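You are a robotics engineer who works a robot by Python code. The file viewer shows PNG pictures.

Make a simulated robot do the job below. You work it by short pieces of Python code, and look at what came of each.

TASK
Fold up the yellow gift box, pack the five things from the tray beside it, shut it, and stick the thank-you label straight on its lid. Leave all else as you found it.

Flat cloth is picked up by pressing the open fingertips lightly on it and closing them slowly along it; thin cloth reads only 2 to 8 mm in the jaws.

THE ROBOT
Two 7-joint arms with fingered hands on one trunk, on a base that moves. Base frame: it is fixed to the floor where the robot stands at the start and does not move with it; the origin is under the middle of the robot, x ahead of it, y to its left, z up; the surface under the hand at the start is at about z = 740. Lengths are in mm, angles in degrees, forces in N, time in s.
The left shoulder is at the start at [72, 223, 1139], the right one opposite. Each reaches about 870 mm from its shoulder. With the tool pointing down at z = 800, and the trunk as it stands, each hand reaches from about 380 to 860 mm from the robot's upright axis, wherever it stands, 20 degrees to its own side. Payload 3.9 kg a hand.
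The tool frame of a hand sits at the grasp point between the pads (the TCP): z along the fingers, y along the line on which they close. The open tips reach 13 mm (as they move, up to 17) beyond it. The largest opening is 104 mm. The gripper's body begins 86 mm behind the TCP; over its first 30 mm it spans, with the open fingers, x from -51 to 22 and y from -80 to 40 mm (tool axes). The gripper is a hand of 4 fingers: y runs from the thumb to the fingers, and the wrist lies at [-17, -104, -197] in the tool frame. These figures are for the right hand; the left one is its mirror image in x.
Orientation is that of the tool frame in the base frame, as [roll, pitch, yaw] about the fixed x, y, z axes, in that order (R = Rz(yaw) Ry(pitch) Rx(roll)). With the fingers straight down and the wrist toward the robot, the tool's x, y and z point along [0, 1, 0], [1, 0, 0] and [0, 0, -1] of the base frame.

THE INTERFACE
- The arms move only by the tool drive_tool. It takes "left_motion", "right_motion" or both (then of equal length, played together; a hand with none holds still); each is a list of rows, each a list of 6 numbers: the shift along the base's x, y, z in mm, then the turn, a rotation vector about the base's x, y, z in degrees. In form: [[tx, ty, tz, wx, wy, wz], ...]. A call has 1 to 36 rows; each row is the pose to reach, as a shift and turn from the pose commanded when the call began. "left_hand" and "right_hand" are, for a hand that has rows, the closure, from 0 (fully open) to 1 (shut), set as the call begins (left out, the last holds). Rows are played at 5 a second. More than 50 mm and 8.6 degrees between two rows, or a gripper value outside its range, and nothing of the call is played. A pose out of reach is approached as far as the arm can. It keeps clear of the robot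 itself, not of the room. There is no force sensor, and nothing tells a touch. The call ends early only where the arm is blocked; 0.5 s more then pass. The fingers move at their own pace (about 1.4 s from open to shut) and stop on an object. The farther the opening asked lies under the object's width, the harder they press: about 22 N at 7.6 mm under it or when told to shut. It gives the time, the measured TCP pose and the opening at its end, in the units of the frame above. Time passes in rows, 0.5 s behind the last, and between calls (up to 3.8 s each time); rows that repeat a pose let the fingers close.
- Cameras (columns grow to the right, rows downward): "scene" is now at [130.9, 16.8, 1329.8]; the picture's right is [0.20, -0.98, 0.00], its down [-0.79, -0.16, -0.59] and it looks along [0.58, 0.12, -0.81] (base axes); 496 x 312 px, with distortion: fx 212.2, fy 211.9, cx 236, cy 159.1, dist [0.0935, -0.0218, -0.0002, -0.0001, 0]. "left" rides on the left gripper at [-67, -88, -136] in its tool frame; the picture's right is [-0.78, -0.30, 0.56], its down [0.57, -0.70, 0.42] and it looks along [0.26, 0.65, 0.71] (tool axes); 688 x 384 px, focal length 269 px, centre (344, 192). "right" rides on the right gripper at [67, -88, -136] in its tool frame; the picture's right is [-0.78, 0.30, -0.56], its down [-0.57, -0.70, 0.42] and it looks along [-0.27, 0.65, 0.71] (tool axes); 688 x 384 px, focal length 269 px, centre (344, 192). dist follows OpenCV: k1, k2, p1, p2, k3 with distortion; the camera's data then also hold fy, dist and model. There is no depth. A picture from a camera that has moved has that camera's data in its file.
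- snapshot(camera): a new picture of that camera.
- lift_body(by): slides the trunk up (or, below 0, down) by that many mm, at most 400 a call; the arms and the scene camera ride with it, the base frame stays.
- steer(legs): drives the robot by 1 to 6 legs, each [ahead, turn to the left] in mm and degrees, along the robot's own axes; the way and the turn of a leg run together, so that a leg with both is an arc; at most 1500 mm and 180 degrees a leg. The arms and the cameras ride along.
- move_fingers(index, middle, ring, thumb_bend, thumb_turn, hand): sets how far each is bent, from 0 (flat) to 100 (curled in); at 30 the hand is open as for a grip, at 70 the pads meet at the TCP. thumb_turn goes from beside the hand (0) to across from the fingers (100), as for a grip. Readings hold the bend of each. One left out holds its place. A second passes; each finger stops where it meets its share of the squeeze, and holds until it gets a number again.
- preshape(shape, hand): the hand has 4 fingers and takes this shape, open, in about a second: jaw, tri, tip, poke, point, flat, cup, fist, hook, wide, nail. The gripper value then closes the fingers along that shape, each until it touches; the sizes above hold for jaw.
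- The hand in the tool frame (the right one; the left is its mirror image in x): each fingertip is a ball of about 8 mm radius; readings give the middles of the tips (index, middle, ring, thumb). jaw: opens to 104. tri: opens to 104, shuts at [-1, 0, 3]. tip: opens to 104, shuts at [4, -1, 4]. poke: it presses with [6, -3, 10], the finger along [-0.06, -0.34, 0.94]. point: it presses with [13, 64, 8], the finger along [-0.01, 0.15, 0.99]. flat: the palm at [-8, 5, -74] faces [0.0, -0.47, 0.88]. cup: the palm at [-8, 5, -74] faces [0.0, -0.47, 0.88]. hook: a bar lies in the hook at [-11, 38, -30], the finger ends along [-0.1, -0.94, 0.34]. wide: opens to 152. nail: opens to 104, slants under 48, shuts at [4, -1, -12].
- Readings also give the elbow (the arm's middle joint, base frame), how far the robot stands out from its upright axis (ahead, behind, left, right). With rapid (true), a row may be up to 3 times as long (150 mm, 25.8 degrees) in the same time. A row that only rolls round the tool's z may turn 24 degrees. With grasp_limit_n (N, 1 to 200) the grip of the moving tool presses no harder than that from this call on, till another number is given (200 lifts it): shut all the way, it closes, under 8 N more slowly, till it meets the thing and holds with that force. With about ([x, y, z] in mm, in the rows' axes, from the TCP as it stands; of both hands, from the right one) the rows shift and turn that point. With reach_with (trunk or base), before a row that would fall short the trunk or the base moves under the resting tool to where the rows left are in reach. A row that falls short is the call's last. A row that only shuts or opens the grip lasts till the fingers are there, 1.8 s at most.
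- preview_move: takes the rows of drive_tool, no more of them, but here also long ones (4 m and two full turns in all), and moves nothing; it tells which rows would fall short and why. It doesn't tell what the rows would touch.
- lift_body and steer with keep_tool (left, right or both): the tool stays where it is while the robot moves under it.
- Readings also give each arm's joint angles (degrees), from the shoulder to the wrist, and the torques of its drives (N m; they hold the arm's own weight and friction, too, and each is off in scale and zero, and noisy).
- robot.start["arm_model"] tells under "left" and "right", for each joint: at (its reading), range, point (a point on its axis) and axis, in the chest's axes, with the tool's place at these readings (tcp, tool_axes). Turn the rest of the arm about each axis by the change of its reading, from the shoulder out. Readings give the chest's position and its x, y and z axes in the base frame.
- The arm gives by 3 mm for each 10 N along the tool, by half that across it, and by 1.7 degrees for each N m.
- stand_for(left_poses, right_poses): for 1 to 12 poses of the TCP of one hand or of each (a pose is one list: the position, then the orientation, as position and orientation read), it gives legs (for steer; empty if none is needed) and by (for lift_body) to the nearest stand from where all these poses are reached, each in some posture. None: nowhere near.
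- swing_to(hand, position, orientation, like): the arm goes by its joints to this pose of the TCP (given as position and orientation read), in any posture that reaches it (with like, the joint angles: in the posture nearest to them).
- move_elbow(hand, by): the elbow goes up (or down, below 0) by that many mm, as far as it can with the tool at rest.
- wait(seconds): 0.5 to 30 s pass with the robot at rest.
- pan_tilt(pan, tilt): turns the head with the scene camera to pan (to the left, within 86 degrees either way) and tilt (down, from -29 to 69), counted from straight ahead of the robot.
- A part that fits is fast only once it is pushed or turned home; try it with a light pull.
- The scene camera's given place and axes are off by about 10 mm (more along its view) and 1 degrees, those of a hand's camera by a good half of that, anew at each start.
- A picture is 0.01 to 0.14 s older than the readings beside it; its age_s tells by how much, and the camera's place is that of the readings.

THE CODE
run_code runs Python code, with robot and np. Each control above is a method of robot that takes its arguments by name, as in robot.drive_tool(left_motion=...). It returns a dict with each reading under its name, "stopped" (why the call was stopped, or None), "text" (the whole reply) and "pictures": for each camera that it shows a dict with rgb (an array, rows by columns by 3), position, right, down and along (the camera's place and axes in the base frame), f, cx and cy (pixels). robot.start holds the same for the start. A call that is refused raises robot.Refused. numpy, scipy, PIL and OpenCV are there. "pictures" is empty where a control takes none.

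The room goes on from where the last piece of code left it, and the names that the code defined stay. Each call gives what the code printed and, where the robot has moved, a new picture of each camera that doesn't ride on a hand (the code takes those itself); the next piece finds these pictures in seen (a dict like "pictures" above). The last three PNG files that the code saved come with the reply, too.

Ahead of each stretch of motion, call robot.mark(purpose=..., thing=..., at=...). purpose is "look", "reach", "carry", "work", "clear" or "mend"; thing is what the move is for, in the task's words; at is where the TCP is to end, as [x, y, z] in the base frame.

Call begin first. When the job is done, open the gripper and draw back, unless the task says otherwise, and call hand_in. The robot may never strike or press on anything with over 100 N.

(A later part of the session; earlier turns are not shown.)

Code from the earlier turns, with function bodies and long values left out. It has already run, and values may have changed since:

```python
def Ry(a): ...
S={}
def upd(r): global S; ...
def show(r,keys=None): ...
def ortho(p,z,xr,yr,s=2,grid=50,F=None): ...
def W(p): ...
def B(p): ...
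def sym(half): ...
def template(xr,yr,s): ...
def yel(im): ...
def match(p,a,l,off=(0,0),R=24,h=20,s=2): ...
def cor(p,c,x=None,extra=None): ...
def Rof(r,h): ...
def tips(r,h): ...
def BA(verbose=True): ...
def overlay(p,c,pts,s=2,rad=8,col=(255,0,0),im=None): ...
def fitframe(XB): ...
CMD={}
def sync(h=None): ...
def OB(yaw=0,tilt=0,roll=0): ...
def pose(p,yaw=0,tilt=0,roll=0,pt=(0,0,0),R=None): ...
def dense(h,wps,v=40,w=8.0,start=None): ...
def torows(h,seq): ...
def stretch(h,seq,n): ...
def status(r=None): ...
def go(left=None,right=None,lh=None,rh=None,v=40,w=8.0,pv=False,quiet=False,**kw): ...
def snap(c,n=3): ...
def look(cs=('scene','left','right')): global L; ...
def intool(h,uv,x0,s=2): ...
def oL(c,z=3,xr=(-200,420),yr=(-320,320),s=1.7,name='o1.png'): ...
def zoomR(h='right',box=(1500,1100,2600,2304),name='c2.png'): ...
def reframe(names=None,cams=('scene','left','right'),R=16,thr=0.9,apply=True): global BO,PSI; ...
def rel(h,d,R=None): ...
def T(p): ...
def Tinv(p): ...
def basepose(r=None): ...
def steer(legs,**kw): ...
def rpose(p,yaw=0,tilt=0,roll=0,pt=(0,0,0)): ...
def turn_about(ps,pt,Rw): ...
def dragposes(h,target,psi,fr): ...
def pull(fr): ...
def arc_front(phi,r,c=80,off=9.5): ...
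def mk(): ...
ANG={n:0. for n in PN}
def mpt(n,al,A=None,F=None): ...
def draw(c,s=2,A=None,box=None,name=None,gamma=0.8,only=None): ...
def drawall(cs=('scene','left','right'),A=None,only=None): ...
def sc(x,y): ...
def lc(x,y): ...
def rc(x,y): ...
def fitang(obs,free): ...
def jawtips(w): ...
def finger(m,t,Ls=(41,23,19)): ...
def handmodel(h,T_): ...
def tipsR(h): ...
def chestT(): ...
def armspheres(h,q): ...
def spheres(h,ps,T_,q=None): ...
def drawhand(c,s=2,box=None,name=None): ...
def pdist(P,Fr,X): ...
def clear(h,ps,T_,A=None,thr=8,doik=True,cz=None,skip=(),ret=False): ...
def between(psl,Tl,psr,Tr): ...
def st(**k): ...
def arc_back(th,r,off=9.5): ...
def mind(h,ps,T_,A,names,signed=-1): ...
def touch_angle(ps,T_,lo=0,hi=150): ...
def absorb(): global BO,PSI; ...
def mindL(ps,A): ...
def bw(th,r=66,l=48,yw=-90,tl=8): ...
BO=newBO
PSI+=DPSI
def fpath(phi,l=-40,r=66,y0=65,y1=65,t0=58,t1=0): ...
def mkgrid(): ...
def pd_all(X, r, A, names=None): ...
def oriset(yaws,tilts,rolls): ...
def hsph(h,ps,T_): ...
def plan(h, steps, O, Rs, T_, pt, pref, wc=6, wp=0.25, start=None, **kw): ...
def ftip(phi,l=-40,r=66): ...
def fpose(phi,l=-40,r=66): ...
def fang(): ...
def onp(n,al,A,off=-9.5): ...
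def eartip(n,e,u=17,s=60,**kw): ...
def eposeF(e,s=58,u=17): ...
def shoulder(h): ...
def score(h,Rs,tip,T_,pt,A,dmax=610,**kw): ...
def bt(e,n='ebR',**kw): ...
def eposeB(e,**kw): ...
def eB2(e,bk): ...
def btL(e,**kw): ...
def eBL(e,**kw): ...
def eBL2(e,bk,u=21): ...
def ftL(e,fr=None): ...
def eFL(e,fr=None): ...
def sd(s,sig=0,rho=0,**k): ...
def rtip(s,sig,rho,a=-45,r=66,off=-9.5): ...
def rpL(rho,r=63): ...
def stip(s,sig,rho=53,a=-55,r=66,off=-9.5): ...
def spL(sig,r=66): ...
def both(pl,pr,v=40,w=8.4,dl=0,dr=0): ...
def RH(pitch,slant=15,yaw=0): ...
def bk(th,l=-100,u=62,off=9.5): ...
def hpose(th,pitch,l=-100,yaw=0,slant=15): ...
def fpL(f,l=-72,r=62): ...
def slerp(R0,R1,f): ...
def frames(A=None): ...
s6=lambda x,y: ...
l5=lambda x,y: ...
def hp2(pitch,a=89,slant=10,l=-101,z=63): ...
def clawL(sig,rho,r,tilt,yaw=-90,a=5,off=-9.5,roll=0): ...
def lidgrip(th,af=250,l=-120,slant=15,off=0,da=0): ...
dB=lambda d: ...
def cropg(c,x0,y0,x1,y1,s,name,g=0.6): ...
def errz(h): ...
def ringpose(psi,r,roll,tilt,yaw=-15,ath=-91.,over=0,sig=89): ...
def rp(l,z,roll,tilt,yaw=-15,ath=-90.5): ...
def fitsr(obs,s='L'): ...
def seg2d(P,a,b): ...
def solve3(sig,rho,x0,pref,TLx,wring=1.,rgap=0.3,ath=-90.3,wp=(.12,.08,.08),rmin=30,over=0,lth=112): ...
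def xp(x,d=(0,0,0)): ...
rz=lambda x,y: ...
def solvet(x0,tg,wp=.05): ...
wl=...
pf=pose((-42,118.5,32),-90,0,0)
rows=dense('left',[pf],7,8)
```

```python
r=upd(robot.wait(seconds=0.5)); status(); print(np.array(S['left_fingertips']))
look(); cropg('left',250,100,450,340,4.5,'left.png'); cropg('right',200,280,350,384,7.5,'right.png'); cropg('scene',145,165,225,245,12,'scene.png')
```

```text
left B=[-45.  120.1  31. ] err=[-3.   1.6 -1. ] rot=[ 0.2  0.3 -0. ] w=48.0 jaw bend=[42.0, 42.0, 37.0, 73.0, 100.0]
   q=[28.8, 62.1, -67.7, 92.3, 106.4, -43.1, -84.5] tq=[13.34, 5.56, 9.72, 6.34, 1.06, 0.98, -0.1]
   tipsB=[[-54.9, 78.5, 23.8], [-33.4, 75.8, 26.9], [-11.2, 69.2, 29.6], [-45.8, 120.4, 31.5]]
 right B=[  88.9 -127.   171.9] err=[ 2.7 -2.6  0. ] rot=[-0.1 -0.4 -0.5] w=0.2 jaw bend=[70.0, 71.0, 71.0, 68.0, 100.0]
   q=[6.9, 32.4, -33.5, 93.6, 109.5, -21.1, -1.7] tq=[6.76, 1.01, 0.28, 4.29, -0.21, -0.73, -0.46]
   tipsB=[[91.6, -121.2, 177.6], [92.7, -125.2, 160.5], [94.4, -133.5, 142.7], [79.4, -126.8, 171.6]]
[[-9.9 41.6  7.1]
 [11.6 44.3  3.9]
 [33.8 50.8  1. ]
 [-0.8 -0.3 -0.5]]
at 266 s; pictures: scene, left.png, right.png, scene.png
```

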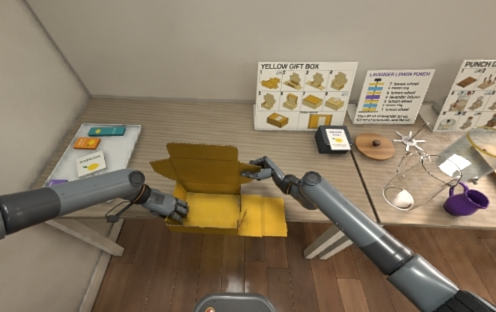

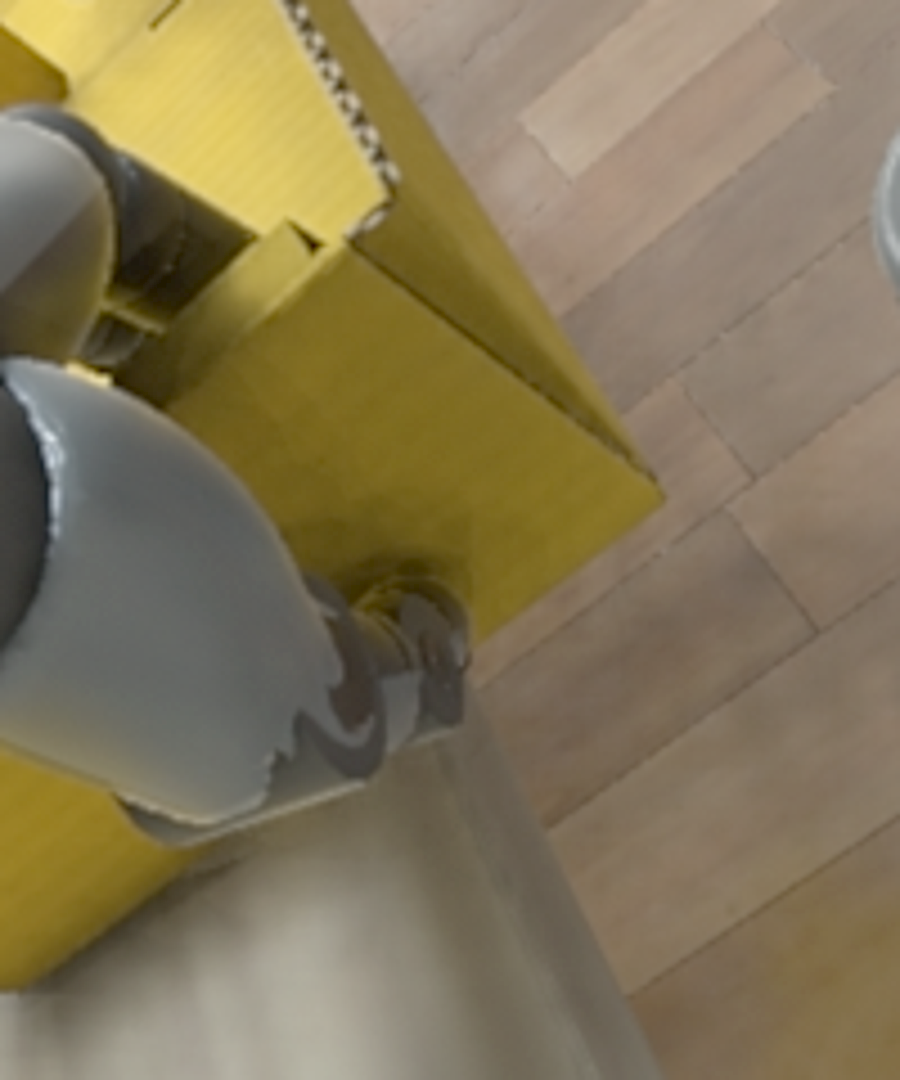

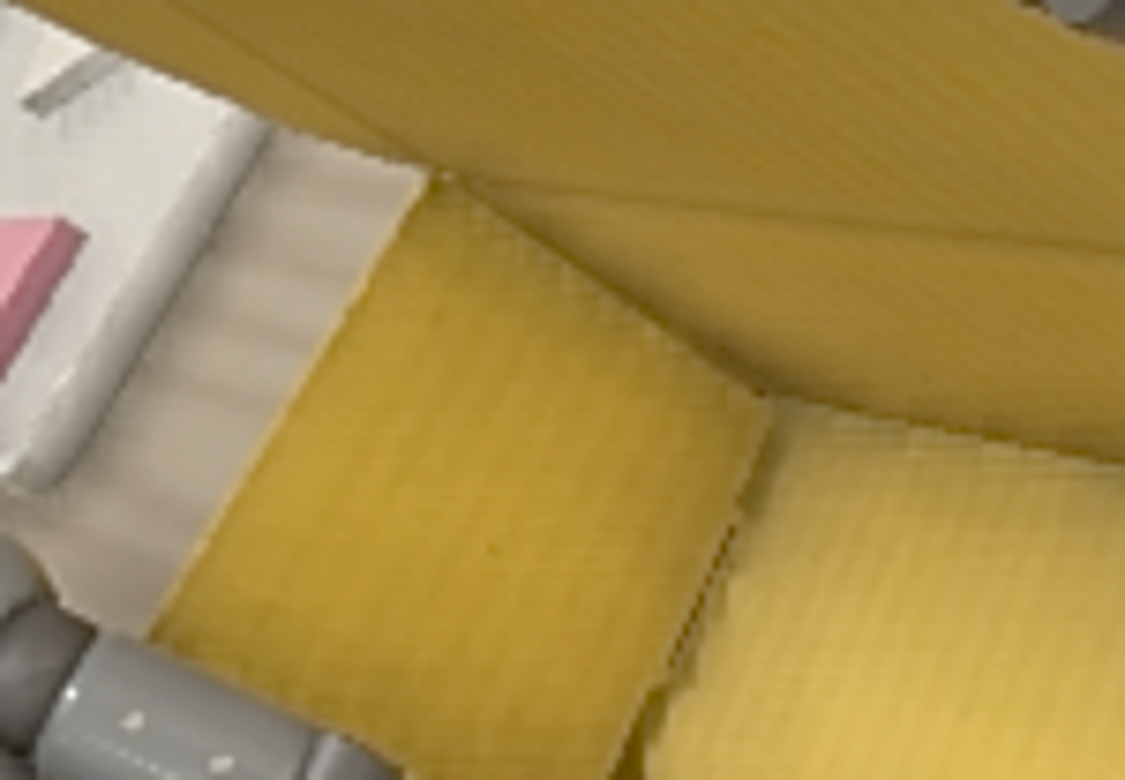

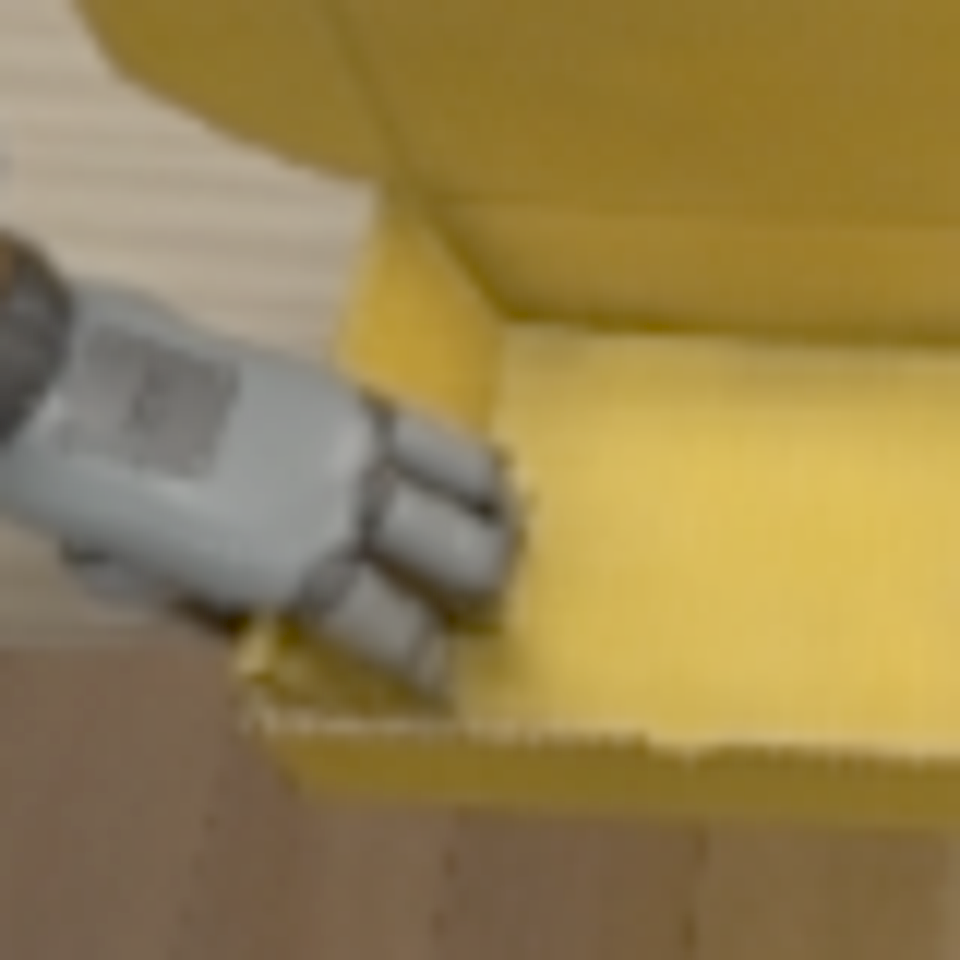

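```python
p0,R0=CMD['left']; ps=(p0+dB((0,7,0)),R0)
go(left=dense('left',[ps],2.5)+[ps]*9,v=50); print(np.array(S['left_fingertips']))
look(); cropg('left',250,100,450,340,4.5,'left.png'); cropg('right',200,280,350,384,7.5,'right.png'); cropg('scene',145,165,225,245,12,'scene.png')
```

```text
t 268.4 rows 12 chest z 1329.3
 left B=[-44.8 127.8  32.2] err=[-2.8  2.3  0.2] rot=[0.2 0.3 0.1] w=17.4 jaw bend=[52.0, 52.0, 53.0, 71.0, 100.0]
   q=[28.4, 62.5, -67.0, 91.7, 107.3, -43.7, -85.7] tq=[13.33, 5.99, 9.12, 5.23, 0.83, 0.71, -0.15]
   tipsB=[[-54.5, 97.1, 29.2], [-33.6, 96.6, 29.7], [-12.5, 98.1, 32.2], [-43.3, 122.7, 30.6]]
 right B=[  88.6 -127.5  171.9] err=[ 2.4 -3.1  0. ] rot=[-0.1 -0.3 -0.6] w=0.2 jaw bend=[70.0, 71.0, 71.0, 68.0, 100.0]
   q=[6.9, 32.4, -33.5, 93.6, 109.5, -21.1, -1.6] tq=[7.28, 0.92, 0.12, 3.97, -0.28, -0.58, -0.45]
   tipsB=[[91.3, -121.7, 177.6], [92.4, -125.7, 160.5], [94.7, -134.3, 143.3], [79.1, -127.2, 171.6]]
[[-9.8 30.7  2.9]
 [11.1 31.2  2.3]
 [32.2 29.8 -0.3]
 [ 1.5  5.1  1.6]]
at 268 s; pictures: scene, left.png, right.png, scene.png
```

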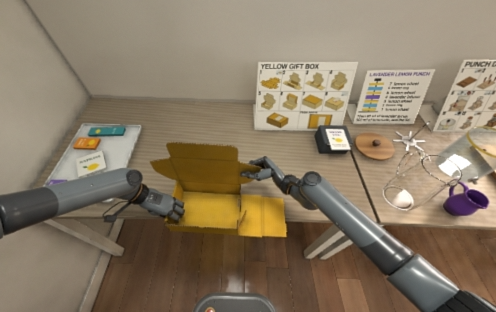

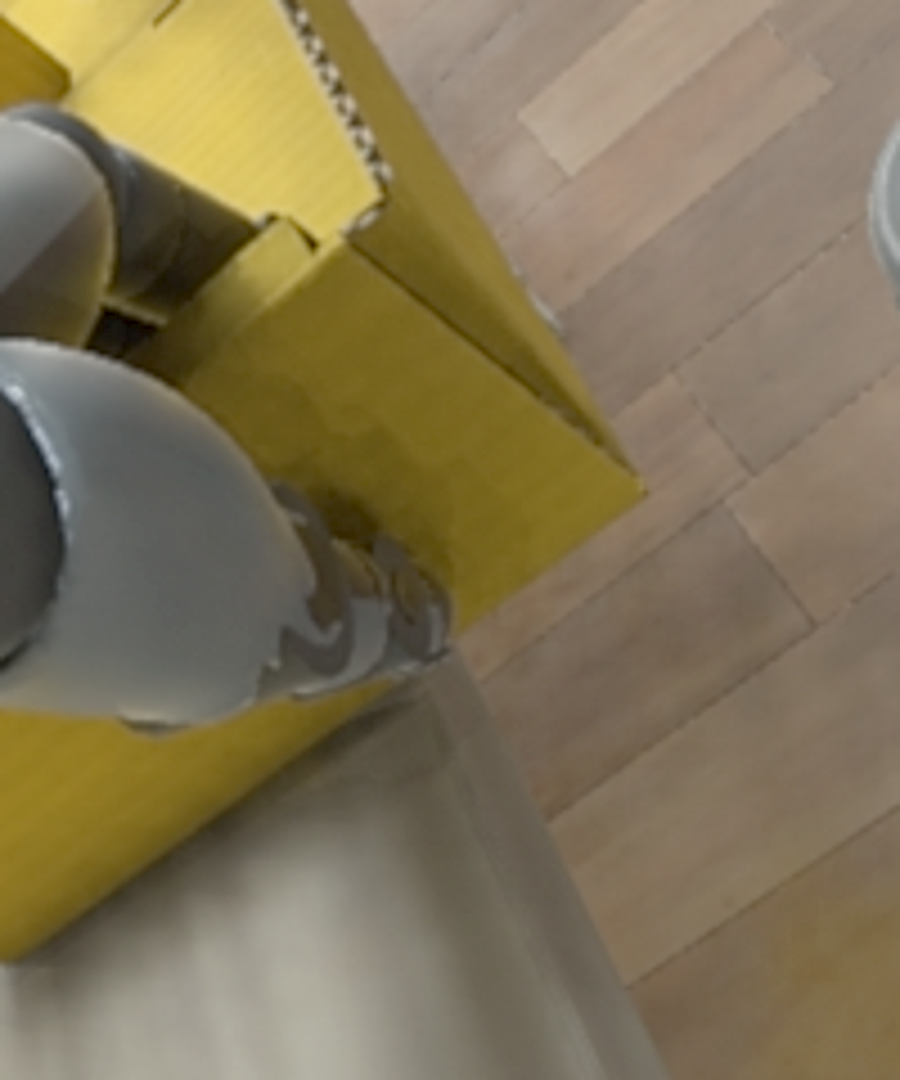

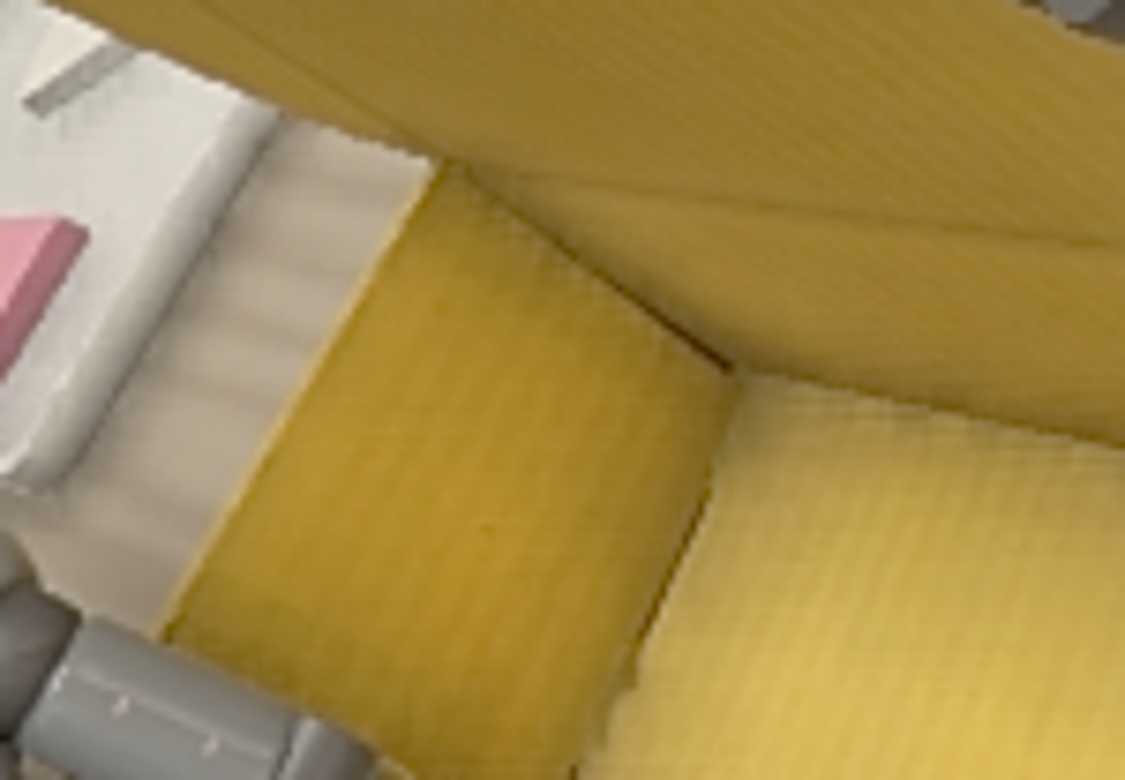

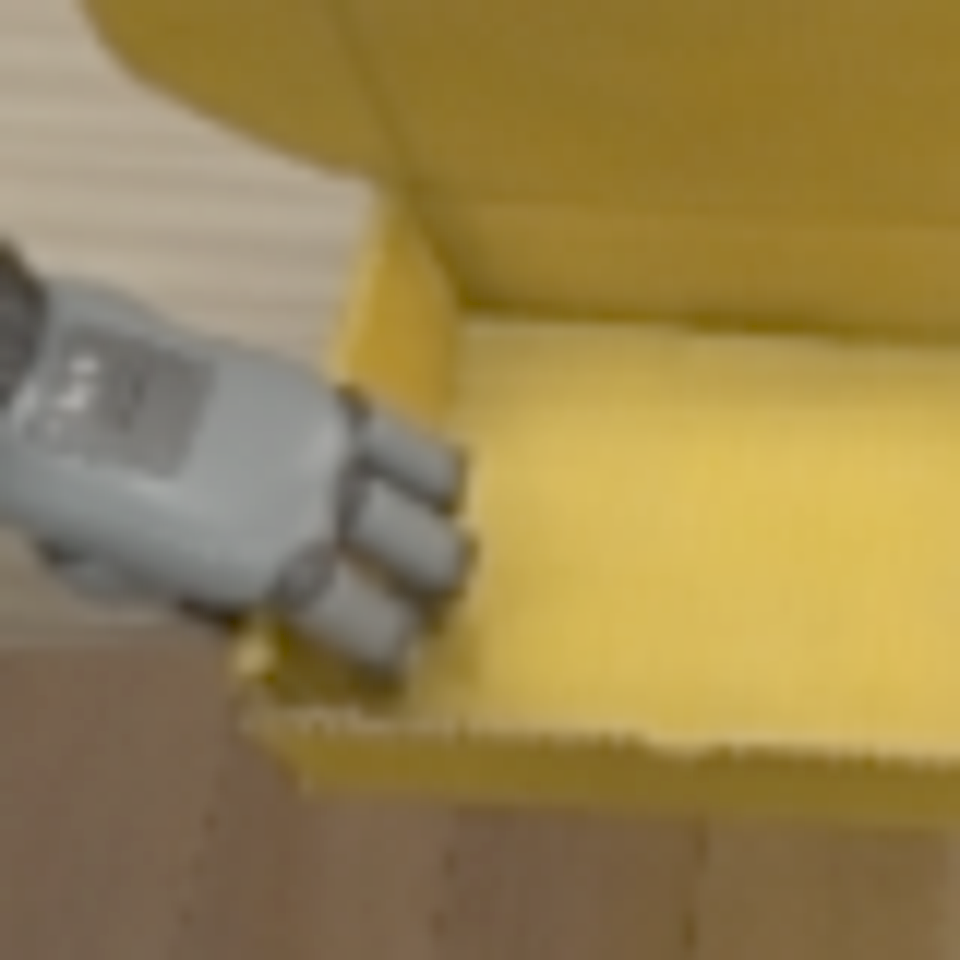

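```python
p0,R0=CMD['left']; ps=(p0+dB((0,-12,4)),R0)
robot.mark(purpose='clear',thing='left wall of the gift box',at=ps[0].tolist())
go(left=[(p0,R0)]*2+dense('left',[ps],4)+[ps],v=50,lh=0.4); print(np.array(S['left_fingertips']))
look(); cropg('left',250,100,450,340,4.5,'left.png'); cropg('right',200,280,350,384,7.5,'right.png'); cropg('scene',145,165,225,245,12,'scene.png')
```

```text
t 273.2 rows 7 chest z 1329.3
 left B=[-42.1 113.2  36.3] err=[-0.1 -0.3  0.3] rot=[0.1 0.1 0.1] w=61.3 jaw bend=[47.0, 46.0, 46.0, 47.0, 100.0]
   q=[29.0, 62.2, -67.6, 93.6, 105.6, -42.7, -83.0] tq=[10.4, 9.09, 7.18, 2.9, 0.04, -0.1, -0.08]
   tipsB=[[-51.4, 75.6, 32.1], [-31.3, 73.6, 32.3], [-9.1, 73.9, 35.5], [-42.3, 153.1, 33.2]]
 right B=[  87.8 -125.1  172.9] err=[ 1.6 -0.7  1. ] rot=[ 0.1 -0.2 -0.4] w=0.2 jaw bend=[70.0, 71.0, 71.0, 68.0, 100.0]
   q=[7.0, 32.3, -33.7, 93.6, 109.5, -21.0, -1.6] tq=[6.84, 2.3, 1.25, 3.63, -0.46, -0.26, -0.47]
   tipsB=[[90.5, -119.3, 178.6], [90.2, -123.8, 161.4], [92.3, -132.7, 143.3], [78.3, -124.9, 172.6]]
[[ -9.4  37.6   4.2]
 [ 10.7  39.7   3.9]
 [ 32.9  39.4   0.7]
 [ -0.2 -39.9   3.2]]
at 273 s; pictures: scene, left.png, right.png, scene.png
```

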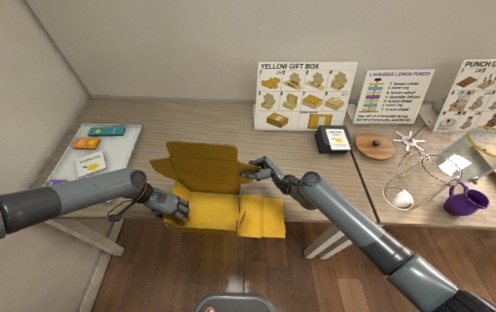

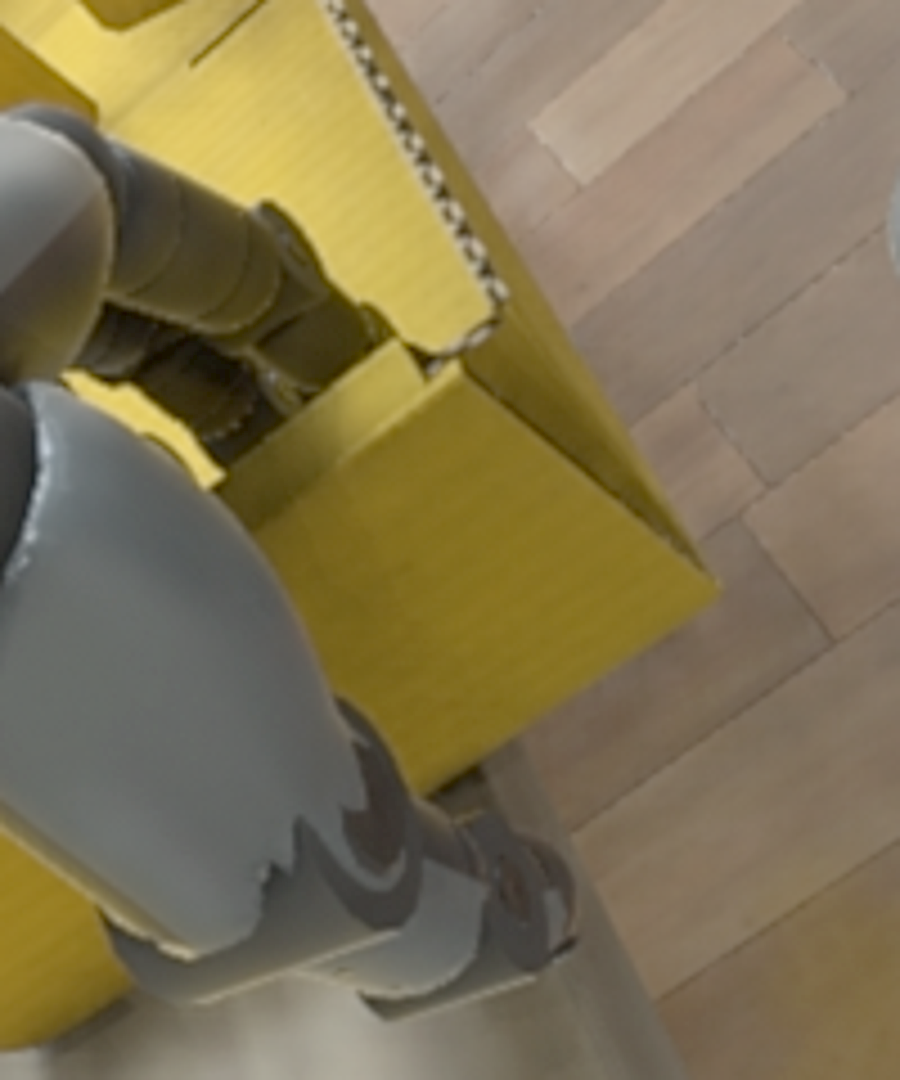

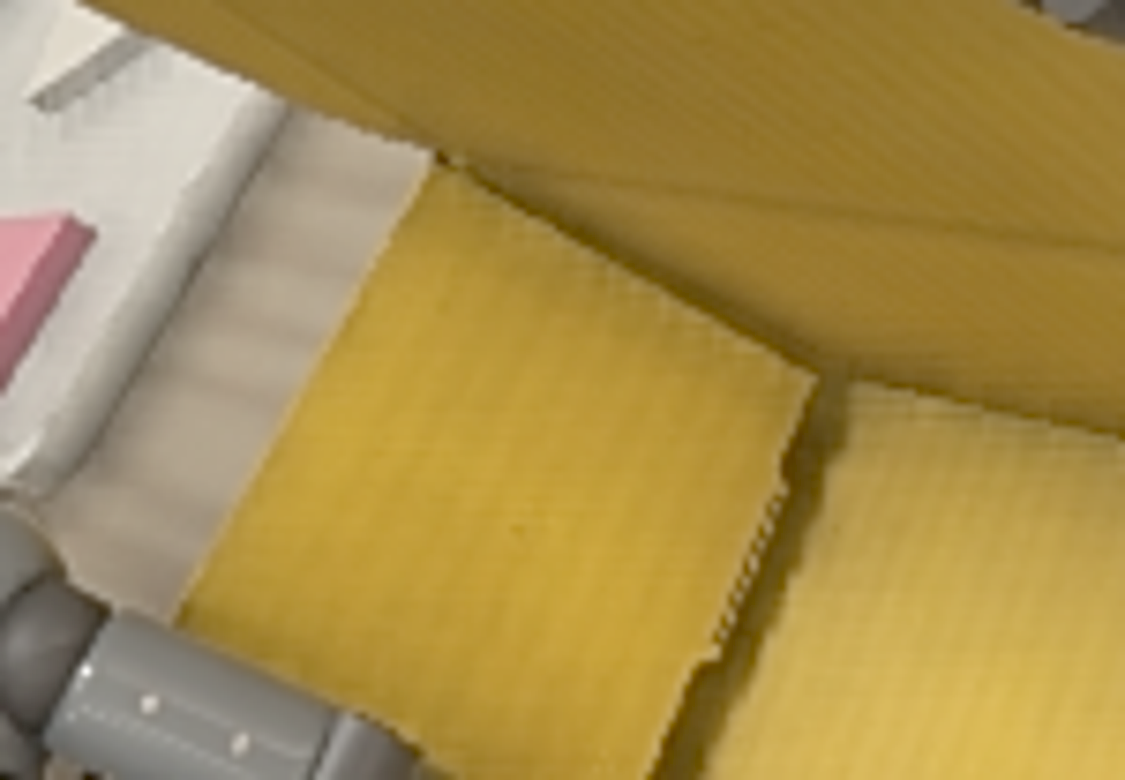

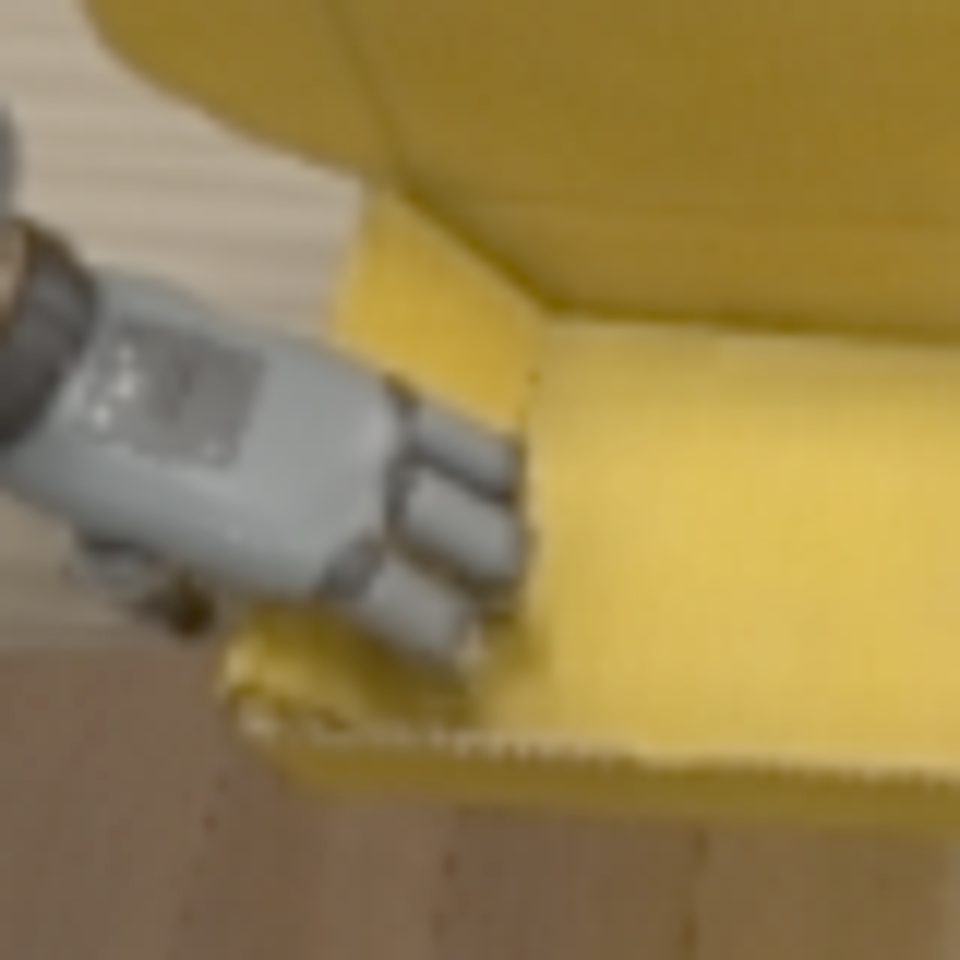

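```python
lz=lambda x,y:('left',(250+x/4.5,100+y/4.5))
ANG.update(sd('L',88.,154.))
fitang([(lz(720,590),'floor',(-79,120)),(lz(458,362),'sideL',(-79,201)),(lz(503,292),'front',(-158,118)),(lz(98,122),'floor',(0,-118)),
 (rz(818,372),'roL',(73,286)),(rz(437,152),'sideL',(79,201))][:3]+[(rz(818,372),'roL',(73,286)),(rz(437,152),'sideL',(79,201))],['da','dl','front','sideL','roL'])
drawall()
```

```text
{'da': -2.0, 'dl': -8.6, 'front': 84.1, 'sideL': 87.5, 'roL': 87.5} res px [-0.6 -2.9 -0.1  1.   1.4  2.1 -0.2  2.1  3.3 -0.1]
at 273 s; pictures: scene.png, left.png, right.png
```

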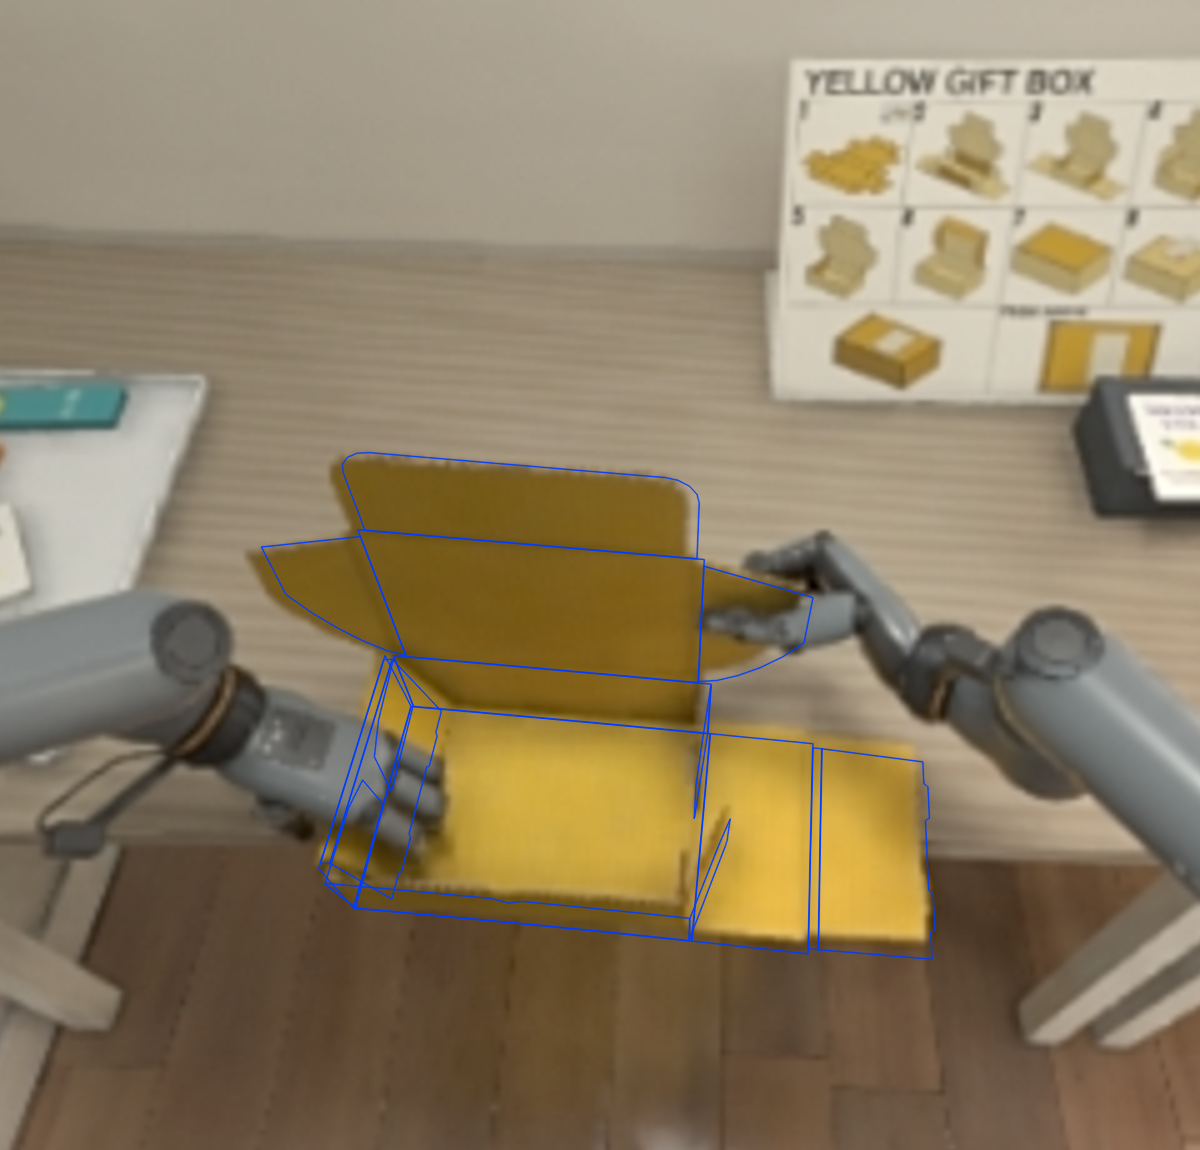

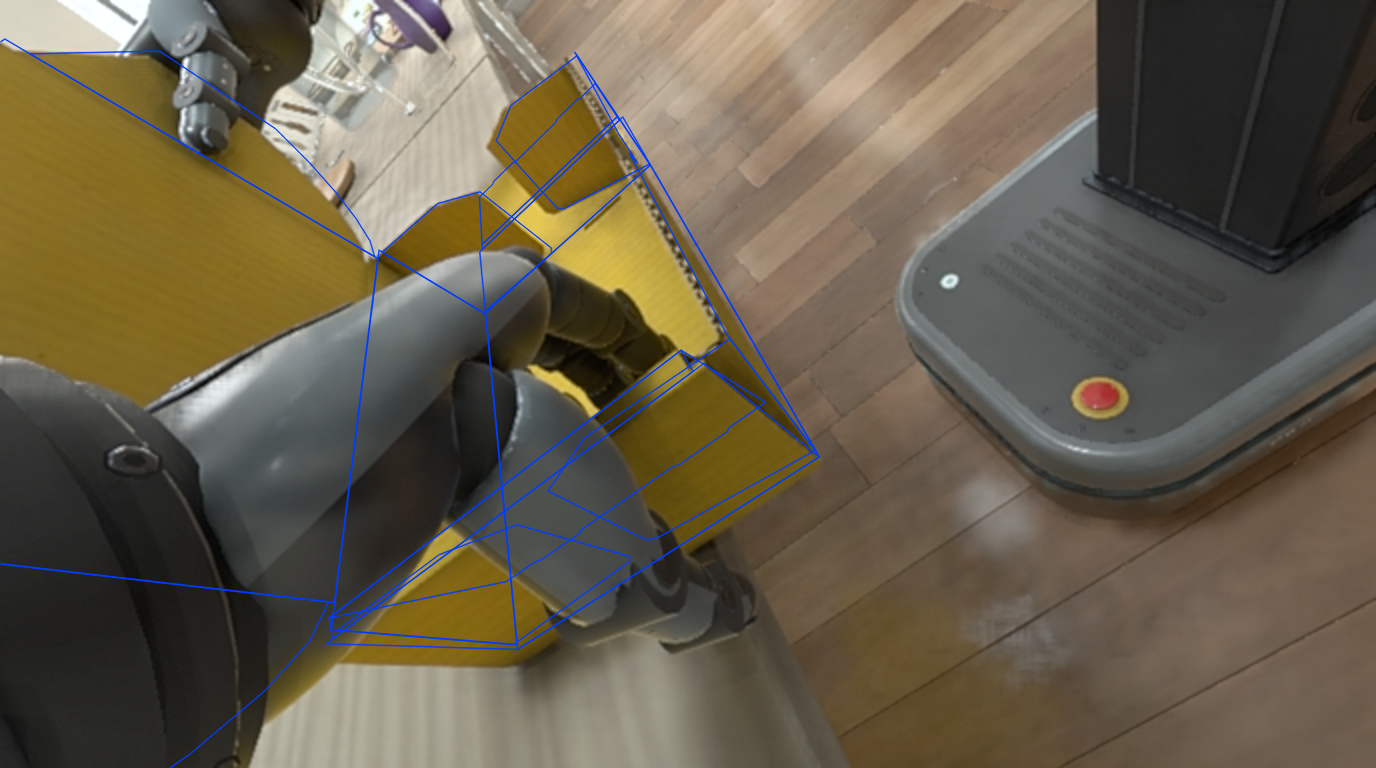

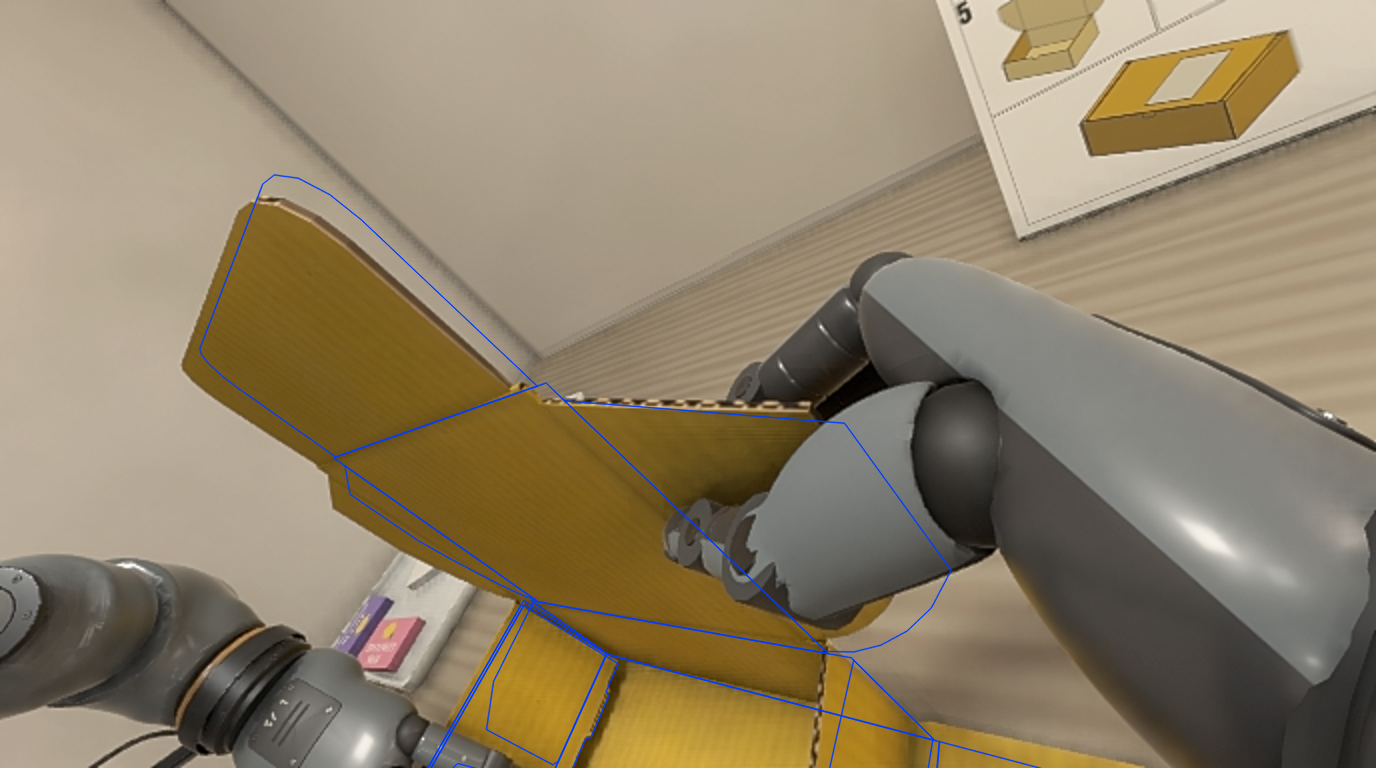

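```python
import inspect
print(ANG); print(BO,PSI)
status()
look(['scene','left','right'])
for c in ['scene','left','right']:
    from PIL import Image
    im=Image.fromarray(L[c]['rgb']); im=im.resize((im.width*2,im.height*2),Image.LANCZOS); im.save(c+'_now.png')
```

```text
{'floor': 0.0, 'front': 84.09112947256268, 'back': 88.85541512927269, 'lid': 0.0, 'tuck': 0.0, 'efL': 91.0, 'ebL': 92.0, 'sideL': 87.53462782986928, 'brL': 77.0, 'roL': 87.53309458285493, 'dustL': -1.7299537081617535, 'efR': 73.11311959918505, 'ebR': 93.359027560587, 'sideR': 0.0, 'brR': 0.0, 'roR': 0.0, 'dustR': 0.0, 'da': -2.0338803202502076, 'dl': -8.599690154472395, 'dpsi': 0.0, 'droll': 0.0, 'dz': 0.0}
[370.01508575 388.94438516 739.        ] -13.57935094216913
 left B=[-42.1 113.2  36.3] err=[-0.1 -0.3  0.3] rot=[0.1 0.1 0.1] w=61.3 jaw bend=[47.0, 46.0, 46.0, 47.0, 100.0]
   q=[29.0, 62.2, -67.6, 93.6, 105.6, -42.7, -83.0] tq=[10.4, 9.09, 7.18, 2.9, 0.04, -0.1, -0.08]
   tipsB=[[-51.4, 75.6, 32.1], [-31.3, 73.6, 32.3], [-9.1, 73.9, 35.5], [-42.3, 153.1, 33.2]]
 right B=[  87.8 -125.1  172.9] err=[ 1.6 -0.7  1. ] rot=[ 0.1 -0.2 -0.4] w=0.2 jaw bend=[70.0, 71.0, 71.0, 68.0, 100.0]
   q=[7.0, 32.3, -33.7, 93.6, 109.5, -21.0, -1.6] tq=[6.84, 2.3, 1.25, 3.63, -0.46, -0.26, -0.47]
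   tipsB=[[90.5, -119.3, 178.6], [90.2, -123.8, 161.4], [92.3, -132.7, 143.3], [78.3, -124.9, 172.6]]
at 273 s; pictures: scene_now.png, left_now.png, right_now.png
```

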